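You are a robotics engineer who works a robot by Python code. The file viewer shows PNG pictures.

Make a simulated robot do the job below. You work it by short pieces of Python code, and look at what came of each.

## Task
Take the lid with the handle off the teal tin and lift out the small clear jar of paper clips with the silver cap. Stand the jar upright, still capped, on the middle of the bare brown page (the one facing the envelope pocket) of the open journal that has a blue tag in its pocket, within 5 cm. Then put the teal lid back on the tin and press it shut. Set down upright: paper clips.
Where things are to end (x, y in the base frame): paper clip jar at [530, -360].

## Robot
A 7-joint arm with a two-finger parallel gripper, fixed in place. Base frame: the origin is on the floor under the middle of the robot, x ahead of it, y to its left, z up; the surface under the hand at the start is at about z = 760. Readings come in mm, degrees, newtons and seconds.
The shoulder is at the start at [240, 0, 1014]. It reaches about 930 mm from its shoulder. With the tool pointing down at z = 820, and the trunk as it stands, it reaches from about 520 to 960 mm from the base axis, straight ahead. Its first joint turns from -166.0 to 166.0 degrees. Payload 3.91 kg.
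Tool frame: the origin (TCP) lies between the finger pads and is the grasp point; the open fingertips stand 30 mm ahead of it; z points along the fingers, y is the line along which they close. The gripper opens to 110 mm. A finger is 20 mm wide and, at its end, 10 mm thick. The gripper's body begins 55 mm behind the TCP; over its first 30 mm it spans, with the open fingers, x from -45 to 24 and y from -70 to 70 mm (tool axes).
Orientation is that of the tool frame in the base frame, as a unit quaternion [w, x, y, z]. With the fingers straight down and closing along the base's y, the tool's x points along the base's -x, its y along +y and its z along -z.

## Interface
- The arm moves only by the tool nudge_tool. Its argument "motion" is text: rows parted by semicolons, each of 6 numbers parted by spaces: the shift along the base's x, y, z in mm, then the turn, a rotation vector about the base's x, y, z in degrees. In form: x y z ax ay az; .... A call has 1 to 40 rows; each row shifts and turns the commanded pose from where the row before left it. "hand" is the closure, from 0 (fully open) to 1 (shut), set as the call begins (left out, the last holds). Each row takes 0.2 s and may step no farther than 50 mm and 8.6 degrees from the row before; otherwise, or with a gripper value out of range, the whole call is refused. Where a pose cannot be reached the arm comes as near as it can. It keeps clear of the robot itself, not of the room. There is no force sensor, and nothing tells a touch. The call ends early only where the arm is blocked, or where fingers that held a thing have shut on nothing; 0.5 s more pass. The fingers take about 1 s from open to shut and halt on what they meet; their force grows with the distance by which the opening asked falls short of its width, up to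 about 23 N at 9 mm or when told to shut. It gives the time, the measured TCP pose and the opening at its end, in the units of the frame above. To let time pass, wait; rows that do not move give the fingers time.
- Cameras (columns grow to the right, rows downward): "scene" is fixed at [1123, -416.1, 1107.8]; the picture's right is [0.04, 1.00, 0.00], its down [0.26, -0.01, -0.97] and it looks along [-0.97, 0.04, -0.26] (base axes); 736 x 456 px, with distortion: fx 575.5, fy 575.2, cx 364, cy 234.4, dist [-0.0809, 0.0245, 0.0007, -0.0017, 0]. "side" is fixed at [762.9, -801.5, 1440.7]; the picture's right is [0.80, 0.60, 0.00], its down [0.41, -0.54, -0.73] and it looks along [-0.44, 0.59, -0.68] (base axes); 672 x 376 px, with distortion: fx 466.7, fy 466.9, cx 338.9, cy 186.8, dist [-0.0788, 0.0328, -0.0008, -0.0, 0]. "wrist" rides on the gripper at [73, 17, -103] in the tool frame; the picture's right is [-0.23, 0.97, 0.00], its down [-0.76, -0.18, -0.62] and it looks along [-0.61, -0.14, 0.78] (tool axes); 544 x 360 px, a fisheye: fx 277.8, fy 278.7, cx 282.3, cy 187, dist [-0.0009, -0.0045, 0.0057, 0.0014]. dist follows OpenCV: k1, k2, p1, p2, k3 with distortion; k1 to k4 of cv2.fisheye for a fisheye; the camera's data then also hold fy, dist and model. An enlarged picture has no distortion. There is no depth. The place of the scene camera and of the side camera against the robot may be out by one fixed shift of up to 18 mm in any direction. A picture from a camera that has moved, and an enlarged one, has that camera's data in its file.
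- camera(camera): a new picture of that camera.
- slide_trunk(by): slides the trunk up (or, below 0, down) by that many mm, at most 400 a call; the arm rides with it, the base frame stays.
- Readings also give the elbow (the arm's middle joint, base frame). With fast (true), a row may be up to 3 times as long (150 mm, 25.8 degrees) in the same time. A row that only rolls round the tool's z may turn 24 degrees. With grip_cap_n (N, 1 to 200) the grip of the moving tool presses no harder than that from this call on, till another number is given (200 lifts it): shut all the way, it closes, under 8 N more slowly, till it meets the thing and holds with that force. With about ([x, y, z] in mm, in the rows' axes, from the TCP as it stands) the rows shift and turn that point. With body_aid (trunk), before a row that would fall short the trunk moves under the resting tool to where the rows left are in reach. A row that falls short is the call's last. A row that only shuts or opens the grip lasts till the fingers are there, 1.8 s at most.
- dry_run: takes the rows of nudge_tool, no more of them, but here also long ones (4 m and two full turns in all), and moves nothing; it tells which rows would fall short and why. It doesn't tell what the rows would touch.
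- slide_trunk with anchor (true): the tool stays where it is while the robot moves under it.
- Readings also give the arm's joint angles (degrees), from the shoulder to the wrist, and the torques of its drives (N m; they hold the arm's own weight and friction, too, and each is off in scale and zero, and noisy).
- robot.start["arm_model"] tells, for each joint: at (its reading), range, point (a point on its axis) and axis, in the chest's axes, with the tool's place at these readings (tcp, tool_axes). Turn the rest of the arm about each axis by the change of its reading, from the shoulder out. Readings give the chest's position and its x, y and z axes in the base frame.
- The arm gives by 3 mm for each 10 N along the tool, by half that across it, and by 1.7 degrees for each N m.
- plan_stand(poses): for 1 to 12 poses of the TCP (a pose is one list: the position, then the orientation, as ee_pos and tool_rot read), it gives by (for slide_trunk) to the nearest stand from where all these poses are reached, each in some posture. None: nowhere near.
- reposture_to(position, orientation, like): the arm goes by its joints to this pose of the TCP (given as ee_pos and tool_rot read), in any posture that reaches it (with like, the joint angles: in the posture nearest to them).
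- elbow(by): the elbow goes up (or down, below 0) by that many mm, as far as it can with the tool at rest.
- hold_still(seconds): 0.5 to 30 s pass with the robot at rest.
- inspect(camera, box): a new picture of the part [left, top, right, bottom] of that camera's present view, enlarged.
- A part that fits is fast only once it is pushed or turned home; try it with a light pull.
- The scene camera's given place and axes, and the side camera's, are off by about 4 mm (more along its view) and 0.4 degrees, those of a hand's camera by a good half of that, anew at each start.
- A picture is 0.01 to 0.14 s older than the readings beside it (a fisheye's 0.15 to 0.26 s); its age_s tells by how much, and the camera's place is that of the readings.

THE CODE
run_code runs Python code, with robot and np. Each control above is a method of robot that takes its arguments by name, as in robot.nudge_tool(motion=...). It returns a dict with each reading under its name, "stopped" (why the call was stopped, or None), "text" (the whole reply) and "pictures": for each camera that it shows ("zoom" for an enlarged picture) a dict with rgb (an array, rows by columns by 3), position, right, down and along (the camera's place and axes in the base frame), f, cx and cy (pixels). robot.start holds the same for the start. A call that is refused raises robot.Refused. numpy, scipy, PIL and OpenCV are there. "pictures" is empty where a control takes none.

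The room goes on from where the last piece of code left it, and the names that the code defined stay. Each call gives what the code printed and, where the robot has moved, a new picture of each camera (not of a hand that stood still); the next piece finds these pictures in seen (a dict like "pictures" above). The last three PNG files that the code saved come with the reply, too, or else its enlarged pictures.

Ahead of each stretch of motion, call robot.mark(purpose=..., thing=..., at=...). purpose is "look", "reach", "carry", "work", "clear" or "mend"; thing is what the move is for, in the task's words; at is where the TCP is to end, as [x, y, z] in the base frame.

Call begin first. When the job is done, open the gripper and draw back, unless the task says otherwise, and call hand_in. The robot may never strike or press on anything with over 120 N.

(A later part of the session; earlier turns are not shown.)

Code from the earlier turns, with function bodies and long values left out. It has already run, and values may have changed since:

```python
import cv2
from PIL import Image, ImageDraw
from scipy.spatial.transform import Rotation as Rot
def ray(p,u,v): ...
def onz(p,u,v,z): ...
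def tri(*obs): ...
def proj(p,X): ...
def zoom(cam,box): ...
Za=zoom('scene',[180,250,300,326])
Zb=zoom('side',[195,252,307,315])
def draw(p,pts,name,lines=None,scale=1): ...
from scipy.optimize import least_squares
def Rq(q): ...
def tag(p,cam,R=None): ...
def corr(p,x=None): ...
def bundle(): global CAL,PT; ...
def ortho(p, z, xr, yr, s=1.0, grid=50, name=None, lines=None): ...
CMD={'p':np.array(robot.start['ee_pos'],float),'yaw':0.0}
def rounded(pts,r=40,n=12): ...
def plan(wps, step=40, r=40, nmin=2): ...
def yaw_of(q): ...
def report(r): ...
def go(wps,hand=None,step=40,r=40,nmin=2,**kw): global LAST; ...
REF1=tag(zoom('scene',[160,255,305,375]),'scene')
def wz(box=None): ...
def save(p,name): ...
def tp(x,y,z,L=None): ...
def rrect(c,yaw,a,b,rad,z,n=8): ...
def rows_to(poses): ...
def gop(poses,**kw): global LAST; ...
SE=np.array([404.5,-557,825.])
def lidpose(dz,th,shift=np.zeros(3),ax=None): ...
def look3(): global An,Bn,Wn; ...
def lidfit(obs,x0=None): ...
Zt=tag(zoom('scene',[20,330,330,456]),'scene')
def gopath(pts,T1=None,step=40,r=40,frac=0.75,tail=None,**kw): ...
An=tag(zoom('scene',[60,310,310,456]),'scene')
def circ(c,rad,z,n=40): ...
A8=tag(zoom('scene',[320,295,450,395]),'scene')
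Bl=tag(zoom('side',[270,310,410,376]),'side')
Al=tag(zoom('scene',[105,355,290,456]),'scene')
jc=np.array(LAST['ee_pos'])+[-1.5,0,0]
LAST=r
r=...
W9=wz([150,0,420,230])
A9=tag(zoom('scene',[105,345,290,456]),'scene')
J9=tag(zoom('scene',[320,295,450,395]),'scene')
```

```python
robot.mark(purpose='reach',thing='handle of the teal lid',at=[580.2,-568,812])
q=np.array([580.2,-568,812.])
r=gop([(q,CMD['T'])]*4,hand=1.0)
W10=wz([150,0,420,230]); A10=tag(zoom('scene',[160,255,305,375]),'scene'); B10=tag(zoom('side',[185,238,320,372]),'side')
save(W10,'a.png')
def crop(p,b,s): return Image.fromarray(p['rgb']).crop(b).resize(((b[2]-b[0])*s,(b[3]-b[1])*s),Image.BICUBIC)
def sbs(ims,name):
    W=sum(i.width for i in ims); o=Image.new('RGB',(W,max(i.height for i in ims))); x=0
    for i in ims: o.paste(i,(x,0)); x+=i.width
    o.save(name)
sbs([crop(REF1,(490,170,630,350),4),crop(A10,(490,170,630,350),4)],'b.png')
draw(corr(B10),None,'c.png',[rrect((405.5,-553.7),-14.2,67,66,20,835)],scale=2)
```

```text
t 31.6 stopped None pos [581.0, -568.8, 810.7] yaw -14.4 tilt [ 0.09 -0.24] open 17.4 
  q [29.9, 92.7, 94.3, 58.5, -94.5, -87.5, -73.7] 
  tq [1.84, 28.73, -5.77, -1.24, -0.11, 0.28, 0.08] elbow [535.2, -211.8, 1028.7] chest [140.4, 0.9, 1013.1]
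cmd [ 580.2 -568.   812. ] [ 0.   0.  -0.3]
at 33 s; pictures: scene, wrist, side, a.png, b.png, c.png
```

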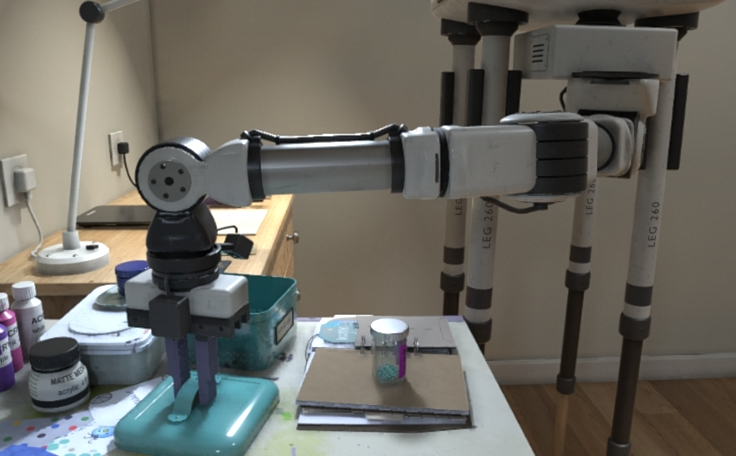

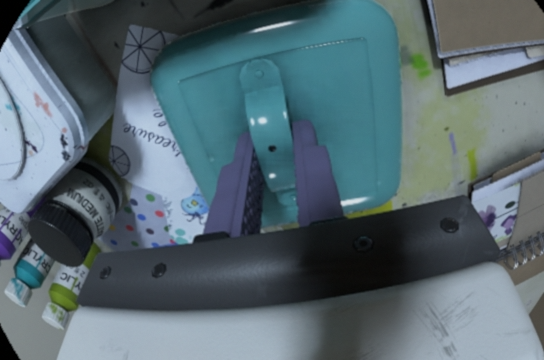

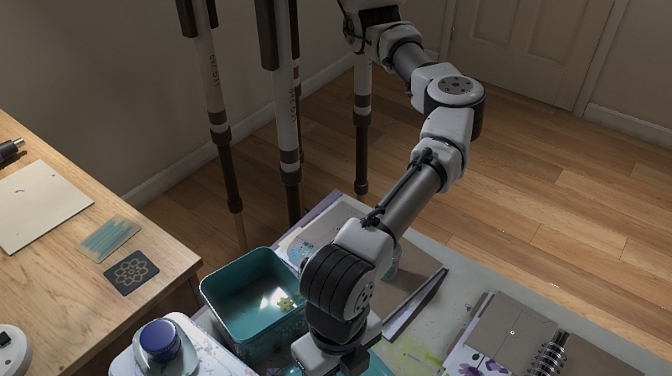

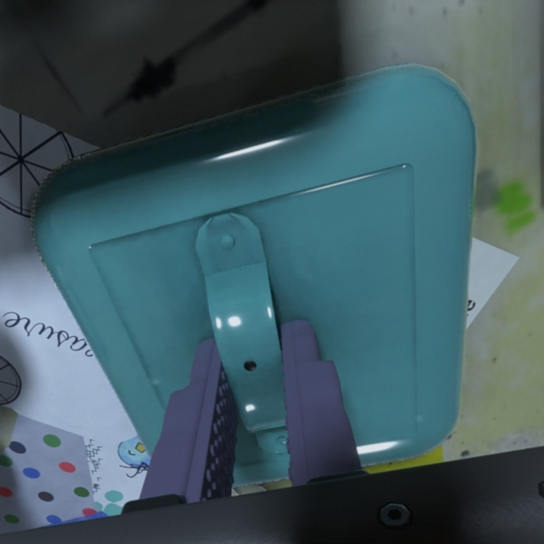

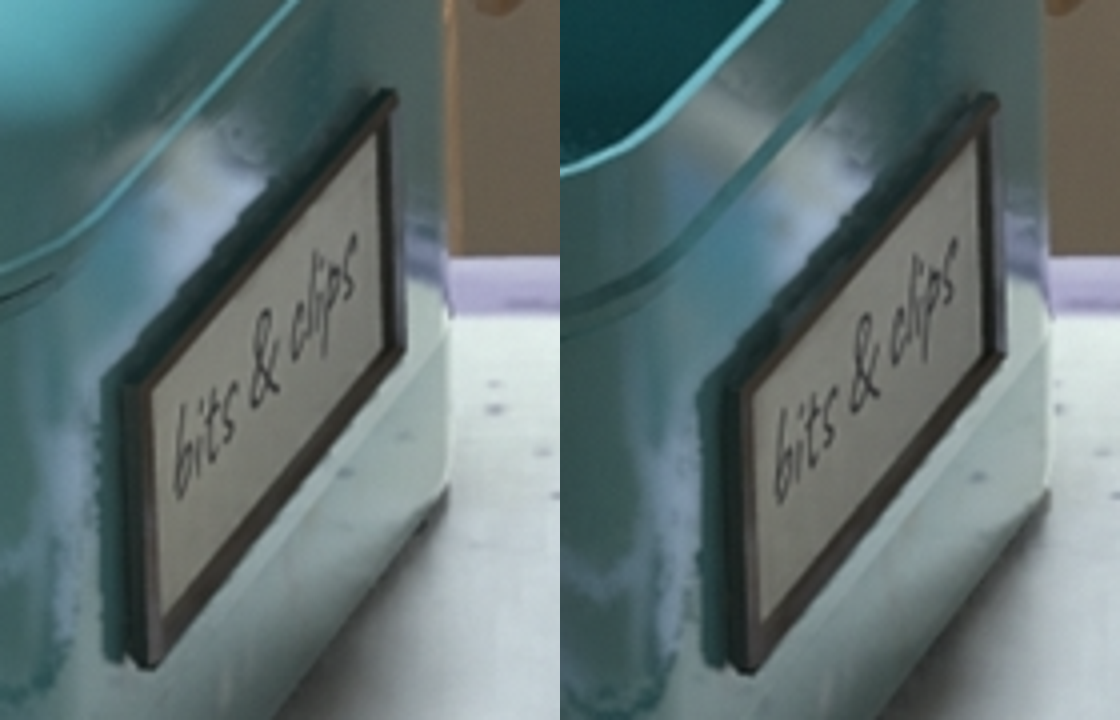

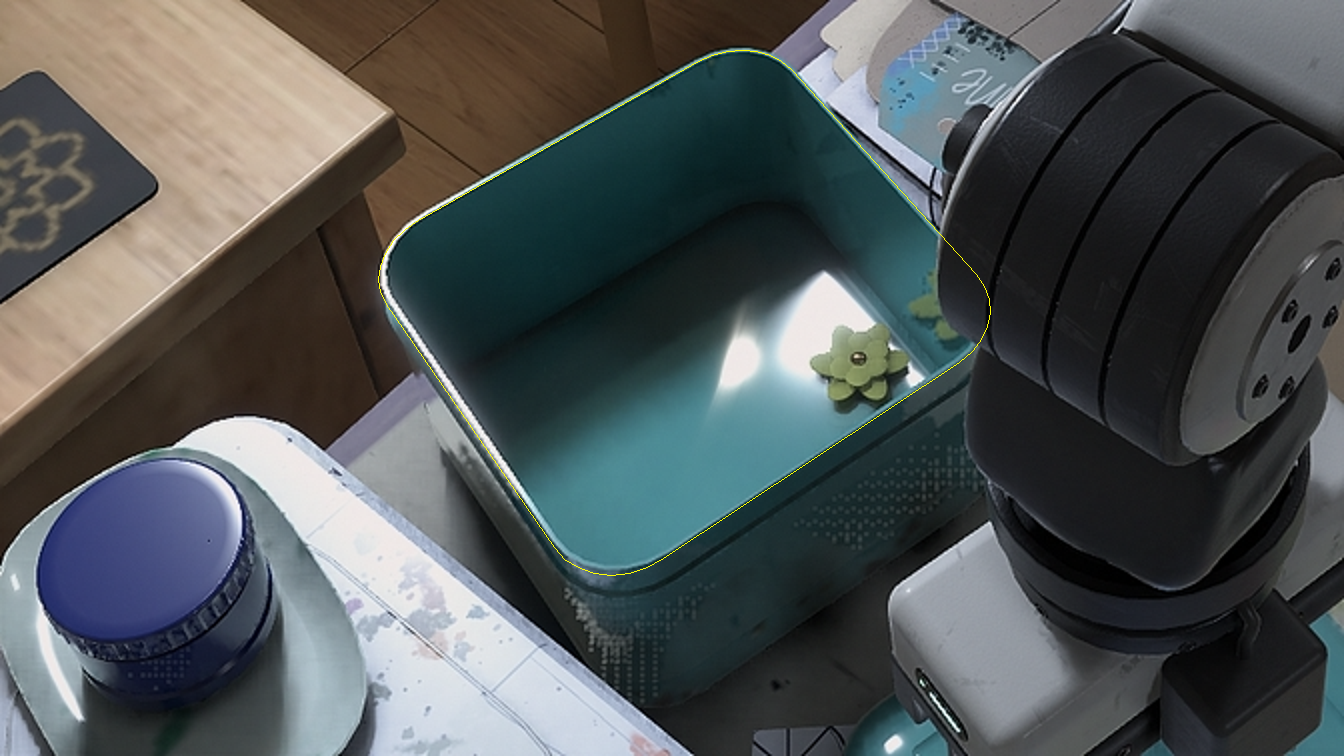

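```python
def match(pa,pb,u,v,h=14,search=25,guess=(0,0),up=4):
    ga=cv2.cvtColor(pa['rgb'],cv2.COLOR_RGB2GRAY).astype(np.float32); gb=cv2.cvtColor(pb['rgb'],cv2.COLOR_RGB2GRAY).astype(np.float32)
    t=cv2.getRectSubPix(ga,(2*h+1,2*h+1),(float(u),float(v))); S=cv2.getRectSubPix(gb,(2*(h+search)+1,)*2,(float(u+guess[0]),float(v+guess[1])))
    t=cv2.resize(t,None,fx=up,fy=up,interpolation=cv2.INTER_CUBIC);S=cv2.resize(S,None,fx=up,fy=up,interpolation=cv2.INTER_CUBIC)
    R=cv2.matchTemplate(S,t,cv2.TM_CCOEFF_NORMED); _,mx,_,l=cv2.minMaxLoc(R)
    return u+guess[0]+l[0]/up-search,v+guess[1]+l[1]/up-search,round(mx,2)
Ds=[]
for u,v,z in [(528,325,785),(556,262,797),(580,205,808),(528,270,808),(580,255,785)]:
    a,b,s=match(REF1,A10,u,v,h=11); d=onz(corr(A10),a,b,z)-onz(corr(REF1),u,v,z); Ds.append(d); print(a-u,b-v,s,d.round(2))
DT=np.mean(Ds,0); print(DT)
HOME=np.array([403.2,-562.3,878.3])+DT
robot.mark(purpose='carry',thing='teal lid: back onto the tin',at=list(HOME.round(1)))
r=gopath([[580,-568,922],[HOME[0],HOME[1],922],[HOME[0],HOME[1],897]],Rot.identity(),step=36,r=[42,22])
W11=wz([150,0,420,230]); A11=tag(zoom('scene',[180,238,300,314]),'scene'); B11=tag(zoom('side',[185,238,320,372]),'side'); A11b=tag(zoom('scene',[160,255,305,375]),'scene')
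save(W11,'a.png');save(A11b,'b.png');save(B11,'c.png')
```

```text
10.0 1.25 0.98 [1.07 3.44 0.  ]
10.0 1.25 0.98 [1.16 3.53 0.  ]
10.0 1.25 0.97 [1.26 3.62 0.  ]
10.0 1.25 0.99 [1.1  3.38 0.  ]
10.0 1.25 0.99 [1.23 3.69 0.  ]
[1.16352452 3.5324752  0.        ]
t 35.9 stopped None pos [404.1, -560.4, 897.9] yaw -14.5 tilt [ 0.08 -0.24] open 17.4 
  q [31.9, 100.7, 89.2, 82.2, -100.4, -92.1, -100.0] 
  tq [0.56, 26.98, -8.03, -2.48, -0.04, 0.18, 0.14] elbow [522.9, -214.2, 1082.9] chest [139.3, -0.1, 1014.6]
cmd [ 404.4 -558.8  897. ] [0. 0. 0.]
at 36 s; pictures: scene, wrist, side, a.png, b.png, c.png
```

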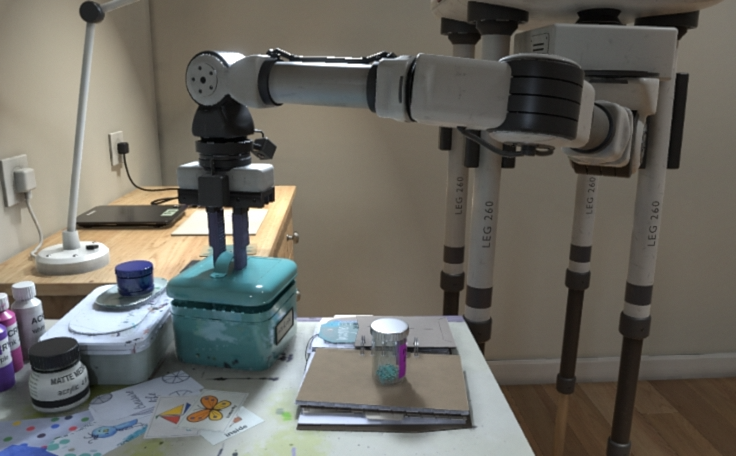

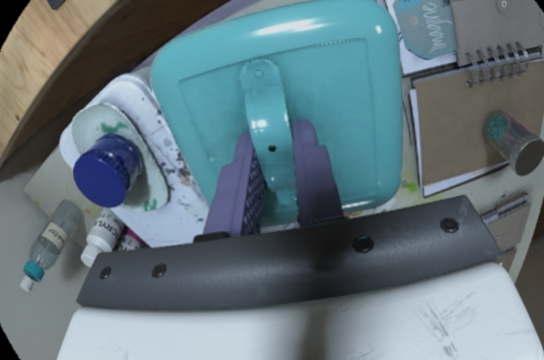

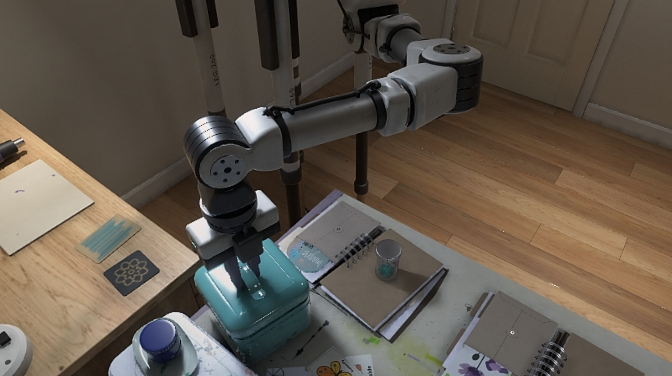

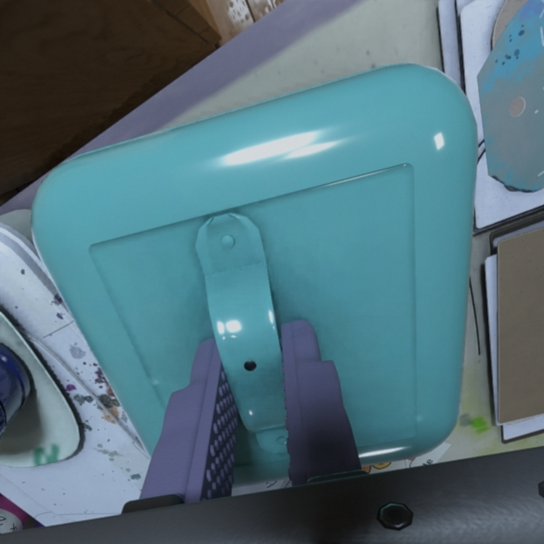

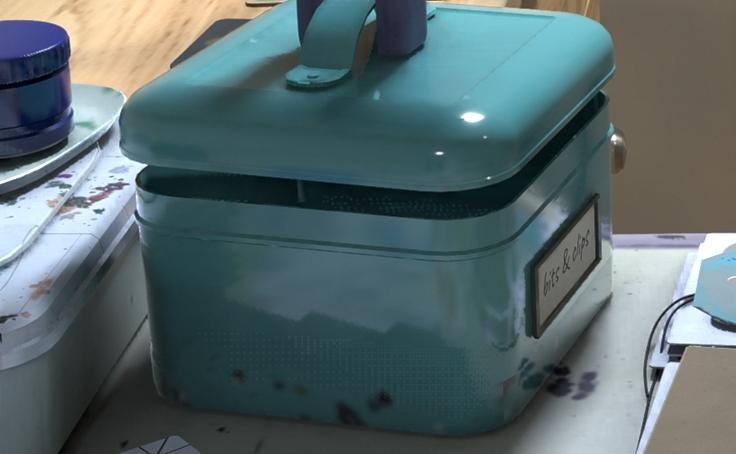

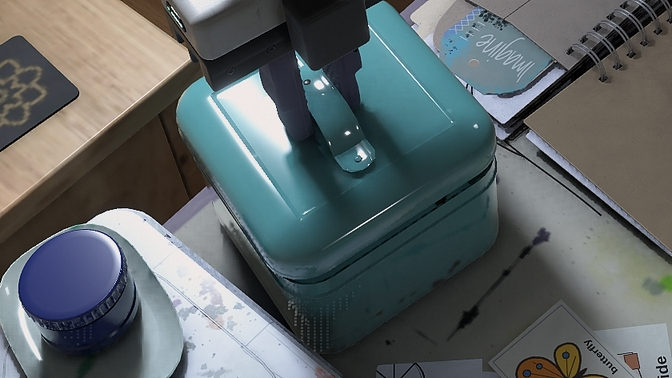

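```python
Zt2=tag(zoom('scene',[20,330,330,456]),'scene')
save(Zt2,'a.png')
i1=ortho(corr(Zt),760.5,(460,700),(-740,-450),2.5,grid=20); i2=ortho(corr(Zt2),760.5,(460,700),(-740,-450),2.5,grid=20)
sbs([i1,i2],'b.png')
B11b=tag(zoom('side',[195,243,307,306]),'side')
sbs([Image.fromarray(A11['rgb']),Image.fromarray(B11b['rgb'])],'c.png')
```

```text
at 36 s; pictures: a.png, b.png, c.png
```

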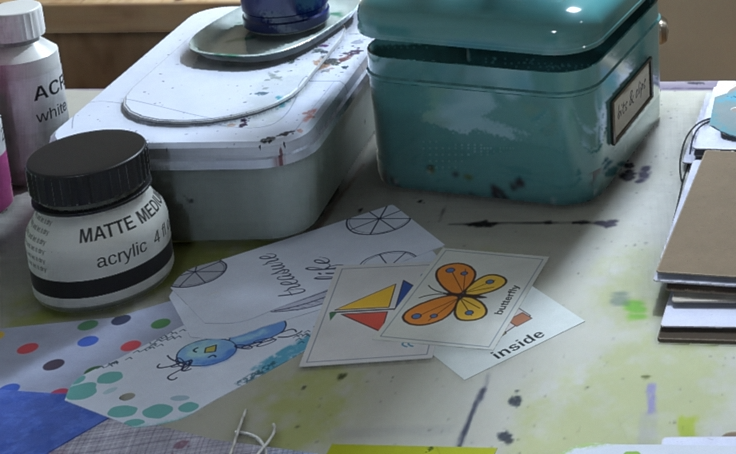

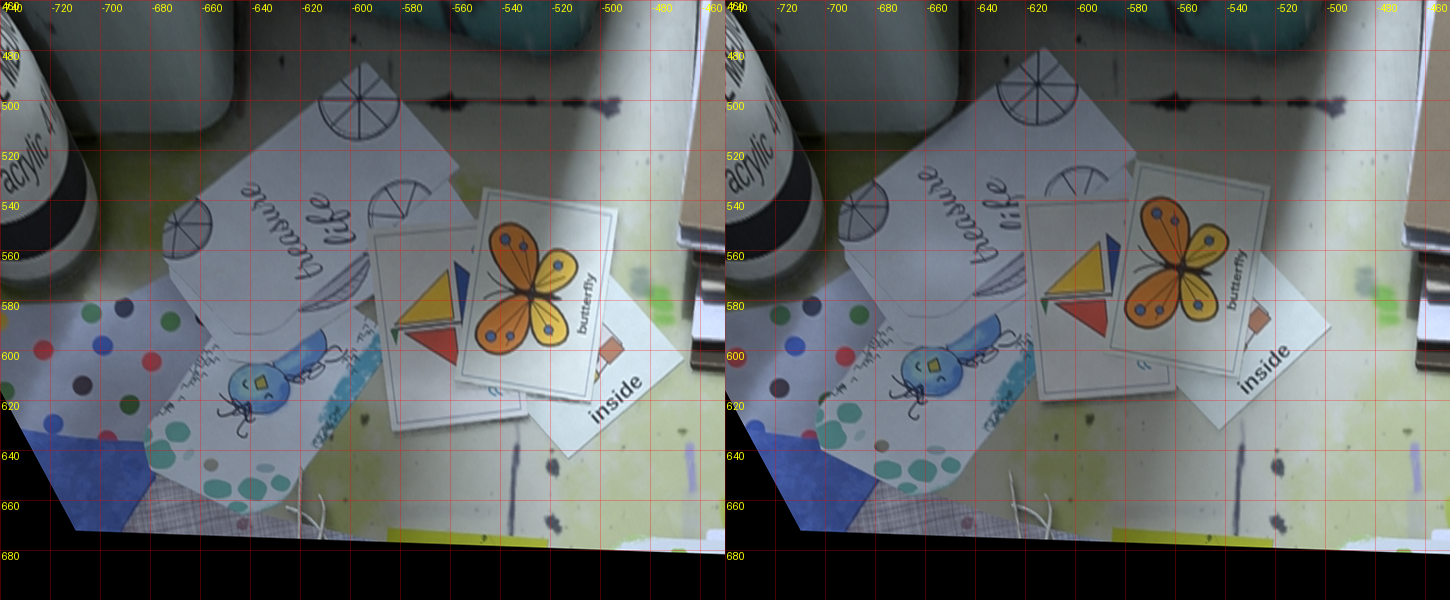

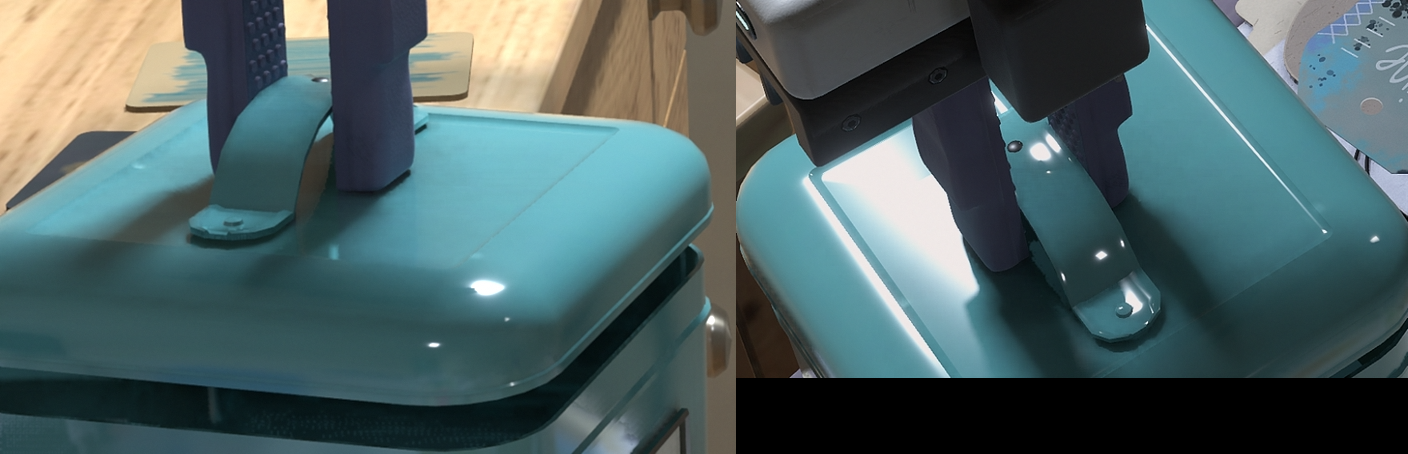

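```python
def lid_delta(An,Bn,guess):
    feats={'rn':((227,246),(391,312)),'spot':((312,100),(282,152)),'c2':((452,290),(593,236)),'c1':((607,142),(393,3)),'c3':((226,116),(82,181))}
    use={'rn':'ab','spot':'ab','c2':'b','c1':'a','c3':'b'}
    obs=[]
    for k,(a,b) in feats.items():
        X0=tri((corr(Za),*a),(corr(Zb),*b))[0]
        for tagc,p0,p1,uv in (('a',Za,An,a),('b',Zb,Bn,b)):
            if tagc not in use[k]: continue
            o,d=ray(corr(p0),*uv); X=o+d*((X0-o)@d)
            g=proj(corr(p1),X+guess)[0]-uv
            u,v,s=match(p0,p1,*uv,h=(9 if k=='spot' else 16),search=14,guess=tuple(np.round(g)))
            print(k,tagc,u,v,s); obs.append((X,p1,u,v))
    def res(x,full):
        R=Rot.from_rotvec(np.radians(x[3:6])) if full else Rot.identity(); r=[]
        for X,p,u,v in obs:
            Y=SE+x[:3]+R.apply(X-SE); o,d=ray(corr(p),u,v); r+=list(np.cross(d,Y-o))
        return r
    for full in (False,True):
        s=least_squares(res,np.zeros(6 if full else 3),args=(full,)); print(s.x.round(2),round(s.cost,3))
    return s.x
x=lid_delta(A11,B11b,np.array([1,3,20.])); print('want',DT)
```

```text
rn a 233.0 221.25 0.93
rn b 389.0 309.0 0.83
spot a 320.25 80.0 0.77
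spot b 278.5 146.25 0.91
c2 b 595.25 235.25 0.91
c1 a 618.5 129.5 0.96
c3 b 74.75 176.0 0.73
[ 0.14  2.96 20.89] 0.678
[ 0.38  2.71 21.06 -0.46 -0.2  -0.47] 0.035
want [1.16352452 3.5324752  0.        ]
at 36 s; pictures: none, as the robot has not moved
```

```python
TC=Rot.from_rotvec(np.radians([0.35,0.15,0.4])); PX=CMD['p'][:2]+[0.9,0.5]
robot.mark(purpose='carry',thing='teal lid: seat it on the tin',at=[float(PX[0]),float(PX[1]),877])
r=gop([(np.array([*PX,z]),TC) for z in (894,890,886,882.5,879.5,877)])
look3()
```

```text
t 37.7 stopped None pos [404.9, -559.8, 877.3] yaw -13.9 tilt [0.01 0.11] open 17.4 
  q [31.9, 98.9, 90.2, 82.6, -98.9, -91.1, -100.6] 
  tq [1.16, 25.46, -6.63, -1.66, -0.01, 0.04, 0.05] elbow [524.1, -218.3, 1069.5] chest [139.2, 0.0, 1014.7]
cmd [ 405.3 -558.3  877. ] [0.35 0.15 0.4 ]
at 38 s; pictures: scene, wrist, side, a.png, b.png, c.png
```

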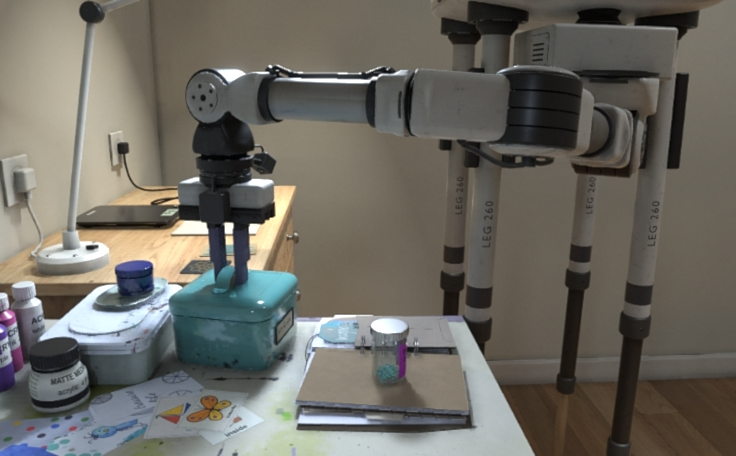

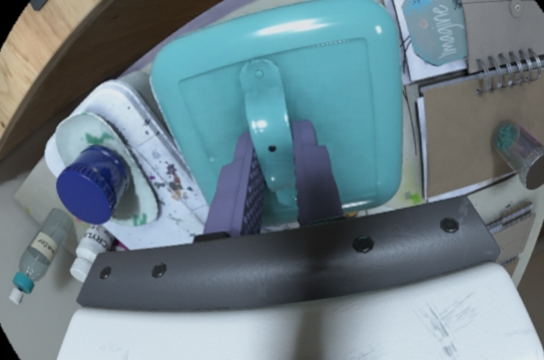

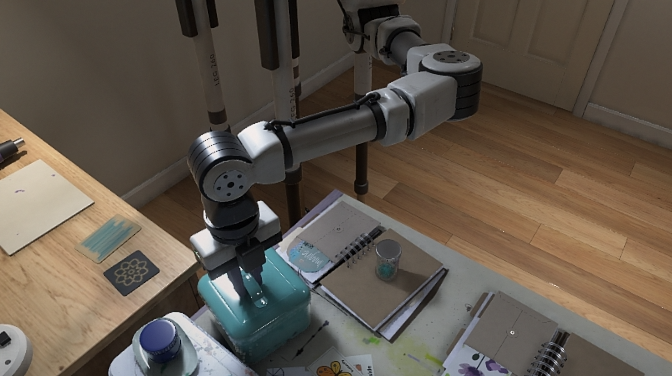

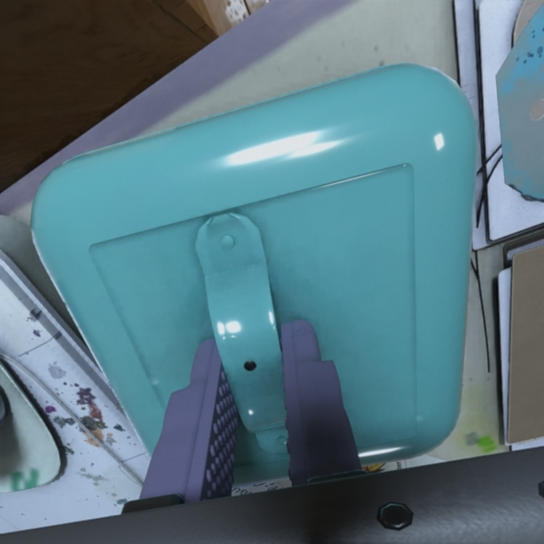

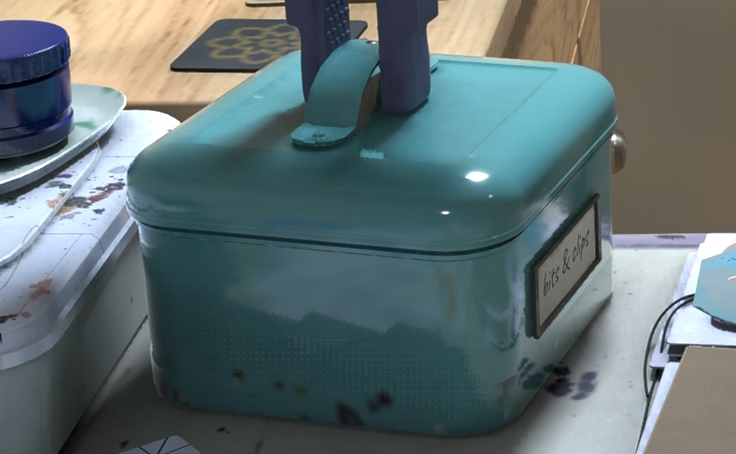

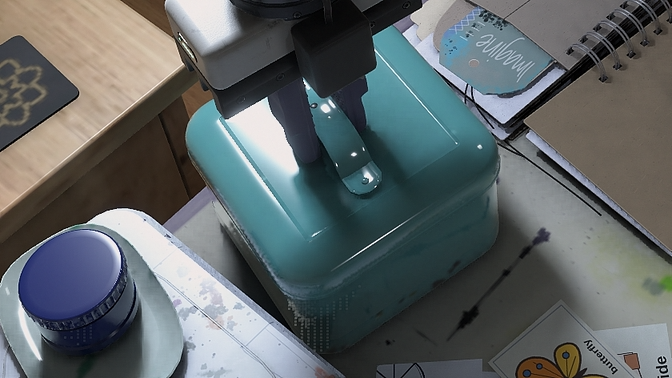

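```python
robot.mark(purpose='work',thing='teal lid: press it shut',at=[float(PX[0]),float(PX[1]),868])
r=gop([(np.array([*PX,z]),TC) for z in (874.5,872,869.5,868,868)])
look3(); AP=An
sbs([crop(REF1,(380,90,630,280),3),crop(An,(390,91,640,281),3)],'a.png')
```

```text
t 38.8 stopped None pos [404.6, -558.7, 876.8] yaw -14.0 tilt [0.13 0.1 ] open 17.4 
  q [31.9, 98.6, 90.1, 82.6, -98.5, -91.1, -100.6] 
  tq [1.91, 15.41, -2.28, 0.02, 0.02, 0.55, 0.07] elbow [521.2, -219.2, 1071.3] chest [139.8, 1.7, 1015.9]
cmd [ 405.3 -558.3  868. ] [0.35 0.15 0.4 ]
at 39 s; pictures: scene, wrist, side, b.png, c.png, a.png
```

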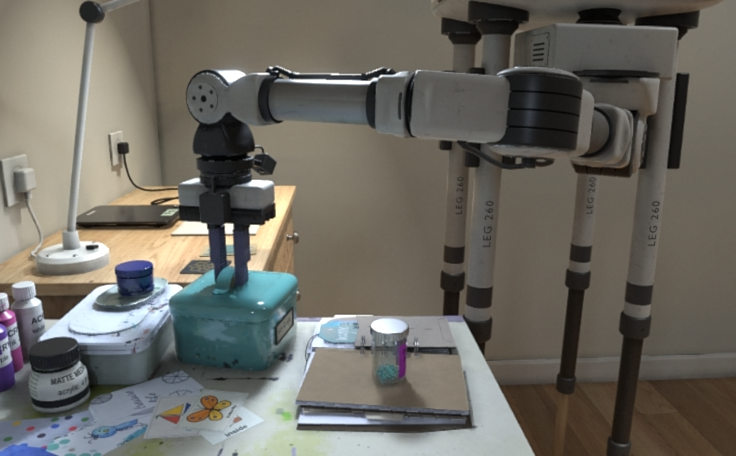

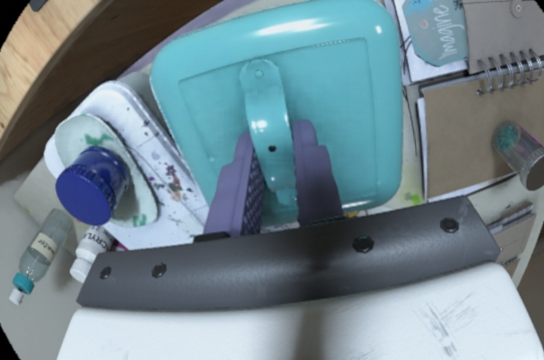

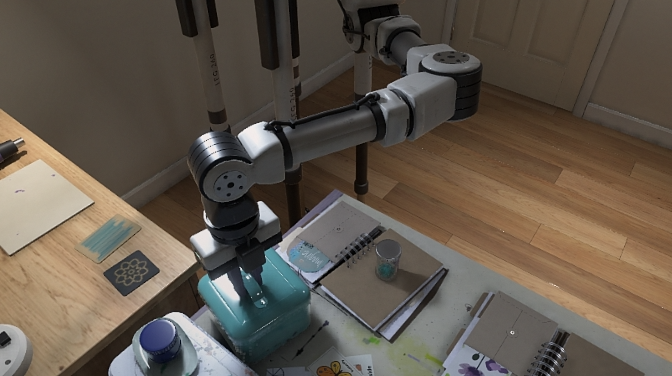

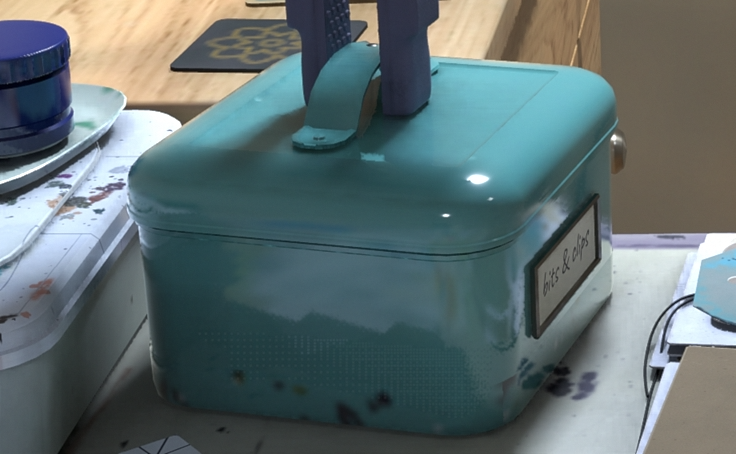

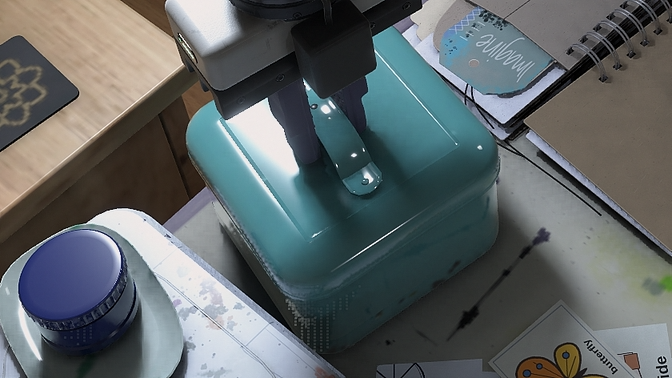

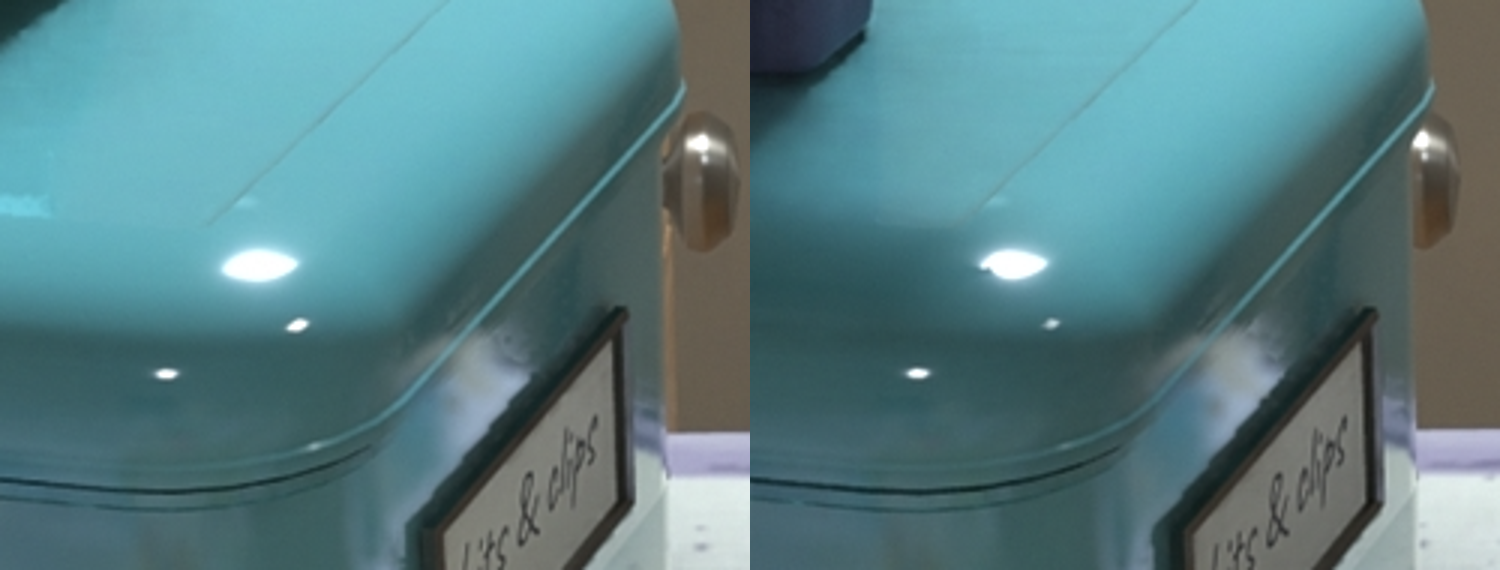

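```python
robot.mark(purpose='work',thing='teal lid: light pull to check the fit',at=[float(PX[0]),float(PX[1]),880.5])
r=gop([(np.array([*PX,z]),TC) for z in (872,876,878.5,880.5)])
look3()
print('label moved',np.array(match(AP,An,566,263,h=12))-[566,263,0],'lid rivet moved',np.array(match(AP,An,318,138,h=12))-[318,138,0])
```

```text
t 40.0 stopped None pos [405.2, -559.0, 878.1] yaw -14.0 tilt [0.03 0.23] open 17.4 
  q [32.0, 99.7, 90.6, 82.4, -99.8, -91.0, -100.5] 
  tq [1.01, 29.17, -8.21, -2.62, -0.09, 0.23, 0.17] elbow [522.1, -219.2, 1076.0] chest [140.8, 1.0, 1013.3]
cmd [ 405.3 -558.3  880.5] [0.35 0.15 0.4 ]
label moved [ 0.25 -7.25  0.96] lid rivet moved [-0.75 -6.5   0.99]
at 40 s; pictures: scene, wrist, side, a.png, b.png, c.png
```

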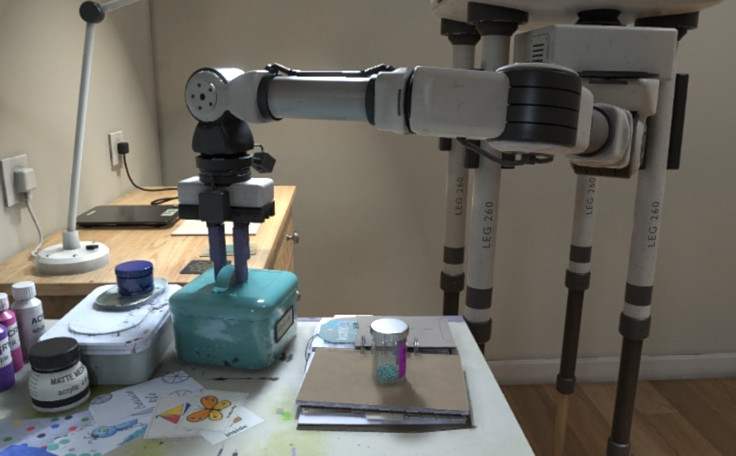

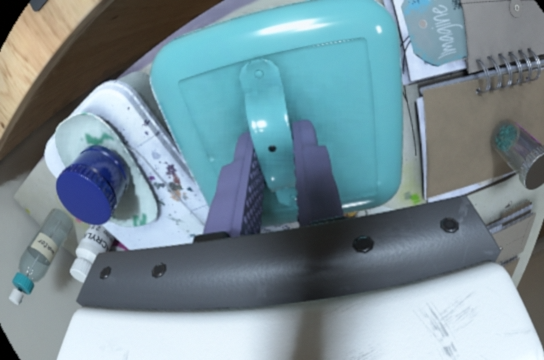

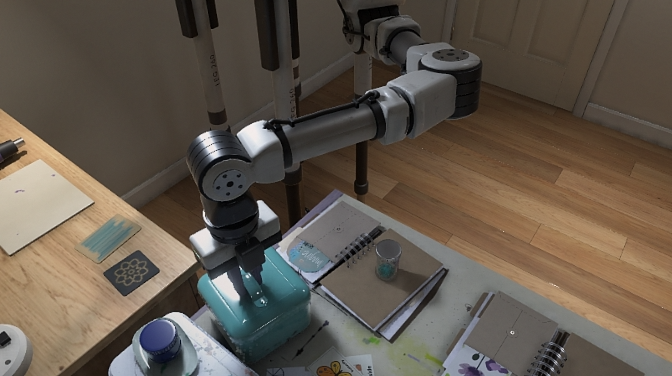

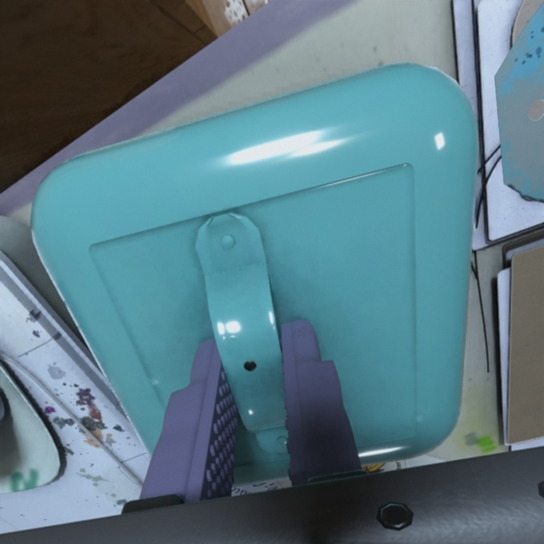

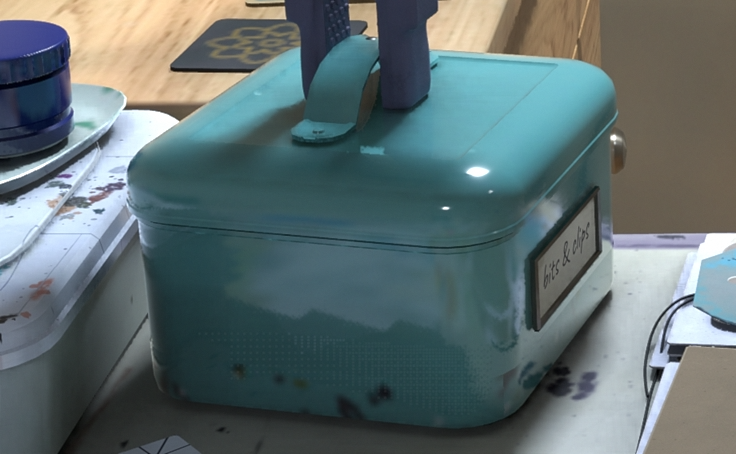

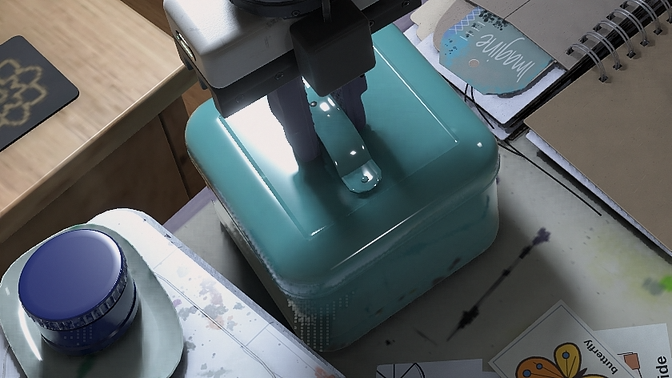

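```python
robot.mark(purpose='work',thing='teal tin: set it back down after the check',at=[float(PX[0]),float(PX[1]),876])
r=gop([(np.array([*PX,z]),TC) for z in (878,876)])
robot.mark(purpose='clear',thing='teal lid',at=[float(PX[0]),float(PX[1]),1010])
r=robot.nudge_tool(motion='0 0 0 0 0 0',hand=0.45); LAST=r; report(r)
r=gopath([[PX[0],PX[1],1010]],Rot.identity(),step=40,hand=0.0)
AF=tag(zoom('scene',[160,255,305,375]),'scene'); JF=tag(zoom('scene',[320,295,450,395]),'scene'); JS=tag(zoom('side',[310,200,460,340]),'side'); Zt3=tag(zoom('scene',[20,330,330,456]),'scene')
save(AF,'a.png'); sbs([Image.fromarray(JF['rgb']),Image.fromarray(JS['rgb'])],'b.png'); save(Zt3,'c.png')
print('label',np.array(match(REF1,AF,556,262,h=12))-[556,262,0],'lid rivet',np.array(match(REF1,AF,308,137,h=12))-[308,137,0])
print('jar cap at',onz(corr(JF),387.5,138,838.5).round(1),'page middle',np.mean([PT['p%d'%i] for i in (1,2,3,4)],0).round(1))
print('cards since last look',np.array(match(Zt2,Zt3,460,295,h=25))-[460,295,0],np.array(match(Zt2,Zt3,210,350,h=25))-[210,350,0])
```

```text
t 40.6 stopped None pos [406.5, -559.4, 876.4] yaw -13.9 tilt [0.13 0.1 ] open 17.4 
  q [32.0, 99.5, 90.7, 82.5, -99.5, -90.7, -100.6] 
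  tq [0.41, 25.67, -6.95, -1.89, 0.01, 0.29, 0.07] elbow [522.8, -221.6, 1071.6] chest [140.7, 1.1, 1013.5]
cmd [ 405.3 -558.3  876. ] [0.35 0.15 0.4 ]
t 41.8 stopped None pos [406.6, -558.9, 876.2] yaw -14.0 tilt [0. 0.] open 60.1 
  q [31.8, 99.4, 90.6, 82.7, -99.4, -90.7, -100.6] 
  tq [0.06, 25.76, -6.96, -1.98, 0.01, 0.17, 0.08] elbow [522.3, -216.1, 1073.6] chest [140.6, 1.2, 1013.5]
t 43.5 stopped None pos [405.8, -559.0, 1009.1] yaw -14.0 tilt [-0.11  0.01] open 109.9 
  q [34.2, 108.4, 82.7, 74.3, -106.2, -101.6, -97.4] 
  tq [0.74, 26.45, -6.86, -2.66, 0.05, 0.2, 0.01] elbow [503.4, -219.5, 1130.4] chest [139.9, -0.1, 1013.9]
cmd [ 405.3 -558.3 1010. ] [0. 0. 0.]
label [-0.5   1.    0.96] lid rivet [-0.25  0.5   0.99]
jar cap at [ 528.2 -363.8  838.5] page middle [ 523.3 -367.9  773. ]
cards since last look [0.   0.   0.95] [0.   0.   0.97]
at 44 s; pictures: scene, wrist, side, a.png, b.png, c.png
```

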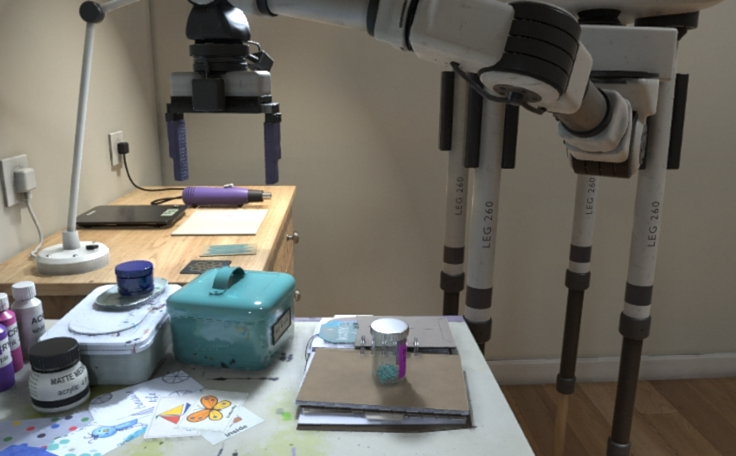

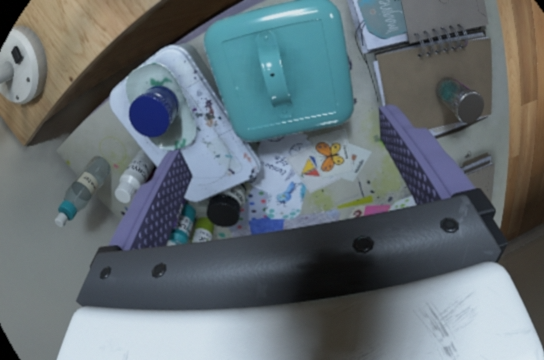

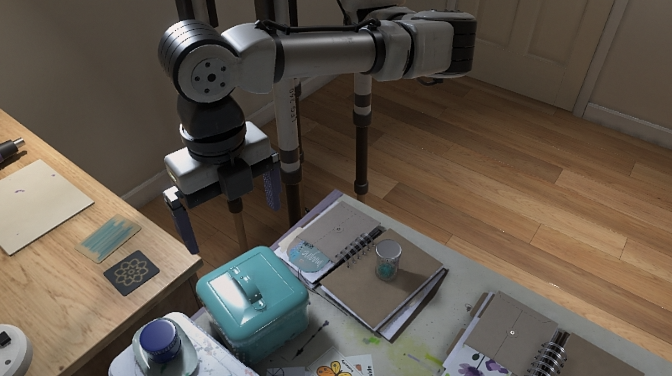

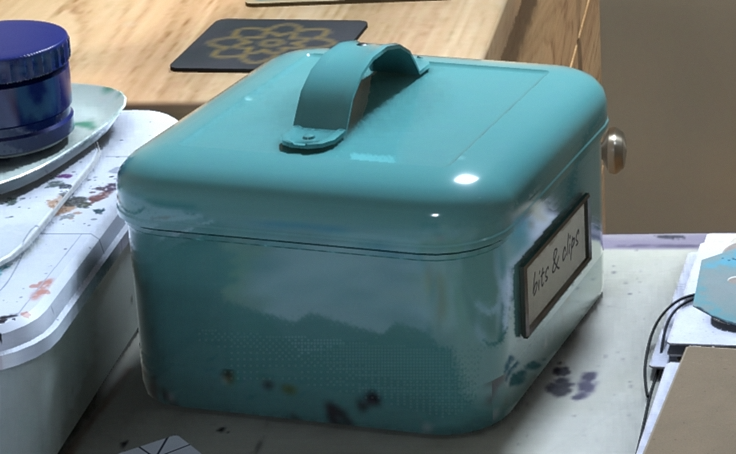

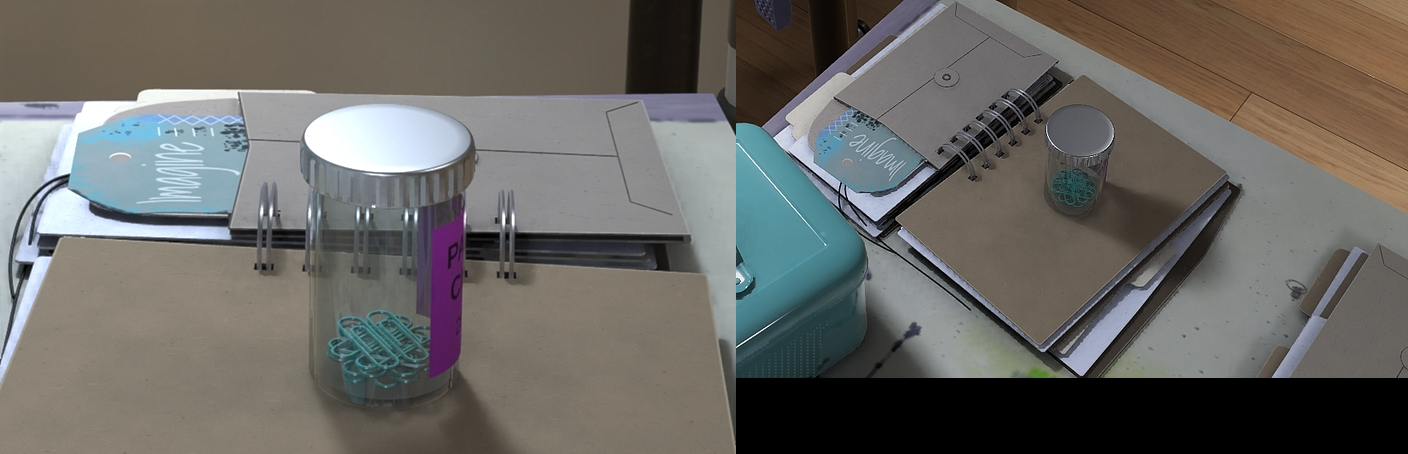

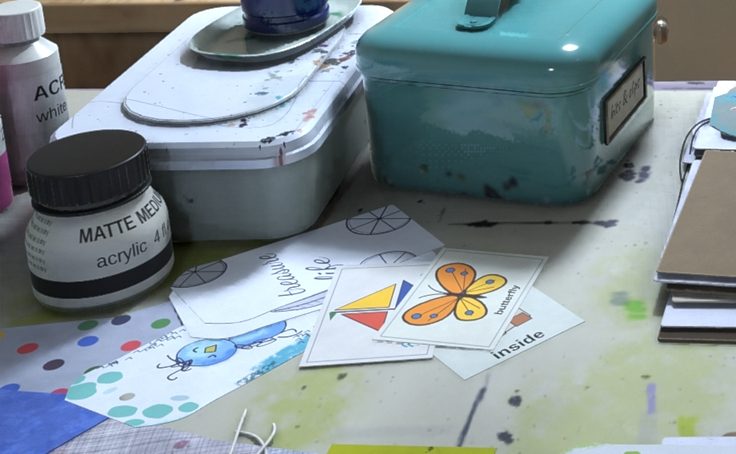

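```python
o=Image.new('RGB',(1560,1080))
o.paste(crop(REF1,(100,100,620,280),3),(0,0)); o.paste(crop(AF,(100,101,620,281),3),(0,540)); o.save('a.png')
AFa=tag(zoom('scene',[180,250,300,326]),'scene'); BFb=tag(zoom('side',[195,252,307,315]),'side')
x=lid_delta(AFa,BFb,np.zeros(3))
for u,v,z in [(528,325,785),(556,262,797),(580,205,808),(228,375,772),(372,398,772)]:
    a,b,s=match(REF1,AF,u,v,h=11); print(a-u,b-v,s,(onz(corr(AF),a,b,z)-onz(corr(REF1),u,v,z)).round(2))
```

```text
rn a 226.5 246.75 0.99
rn b 392.0 313.0 1.0
spot a 311.75 100.5 1.0
spot b 283.0 152.75 0.99
c2 b 594.0 237.0 0.99
c1 a 607.0 142.5 1.0
c3 b 83.0 181.25 1.0
[ 0.35 -0.   -0.01] 0.012
[ 0.33  0.   -0.01  0.    0.06 -0.06] 0.001
-1.0 0.75 0.98 [ 0.57 -0.27  0.  ]
-0.5 0.75 0.96 [ 0.63 -0.11  0.  ]
0.0 0.5 0.99 [0.46 0.04 0.  ]
-0.75 0.25 0.93 [ 0.17 -0.2   0.  ]
-0.75 0.75 0.96 [ 0.51 -0.15  0.  ]
at 44 s; pictures: a.png
```

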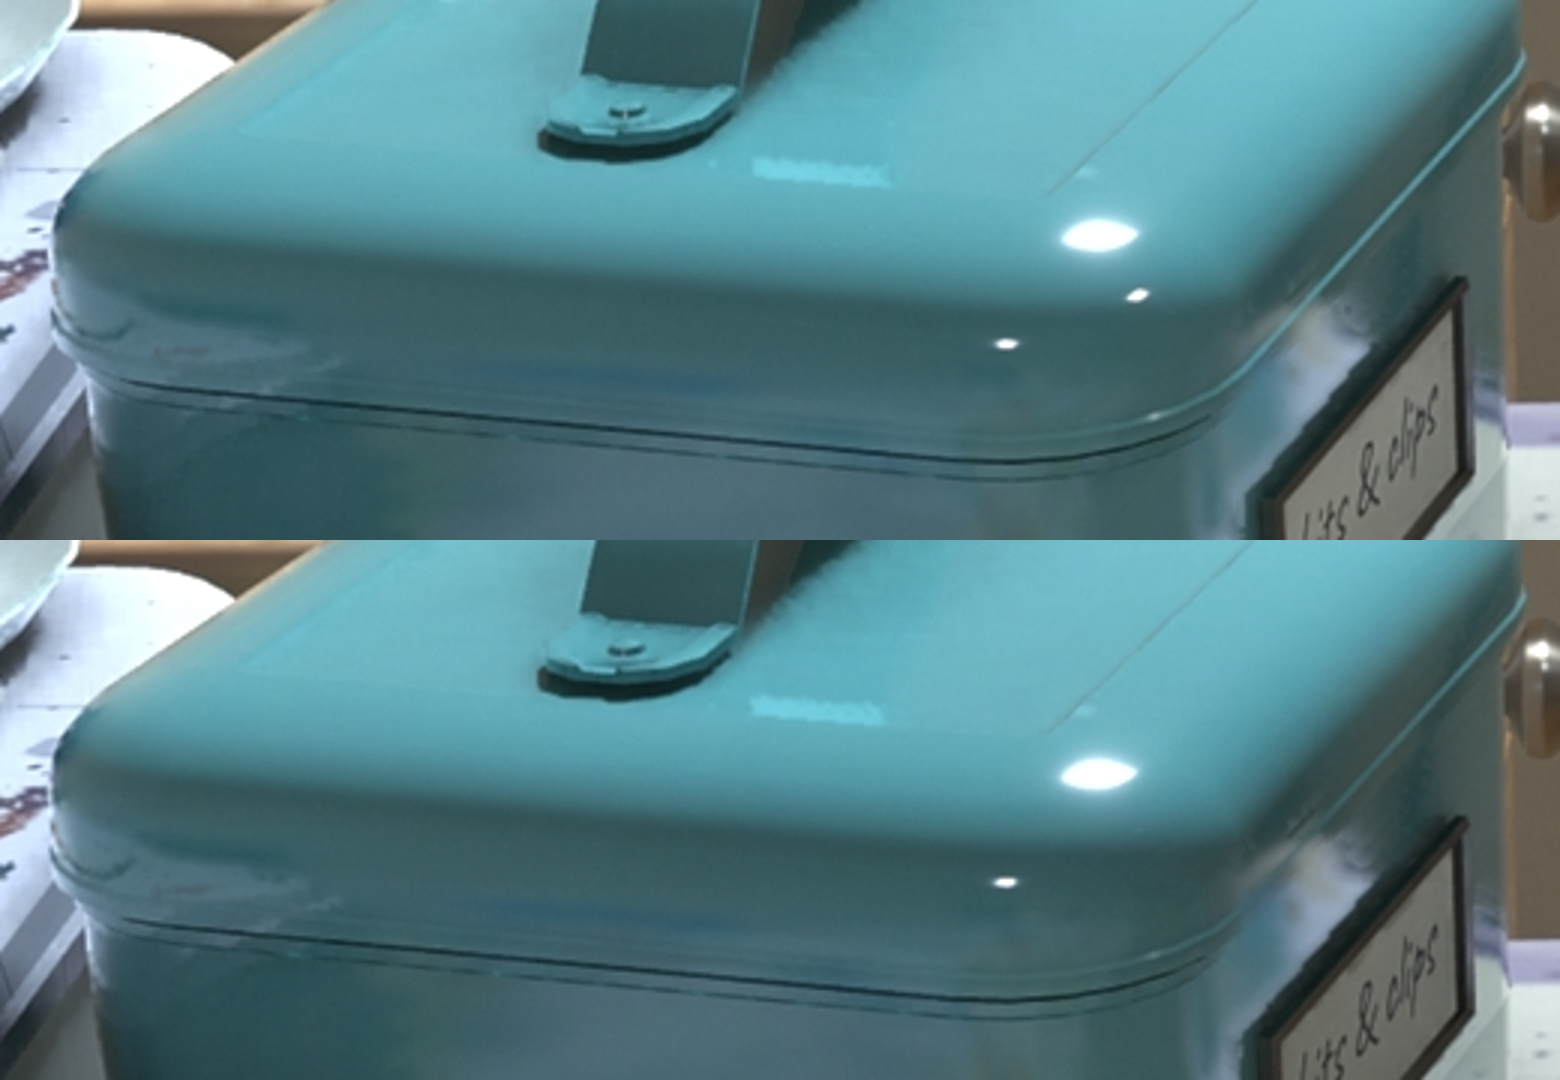

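Request:
hand_in()

```text
Handed in.
```

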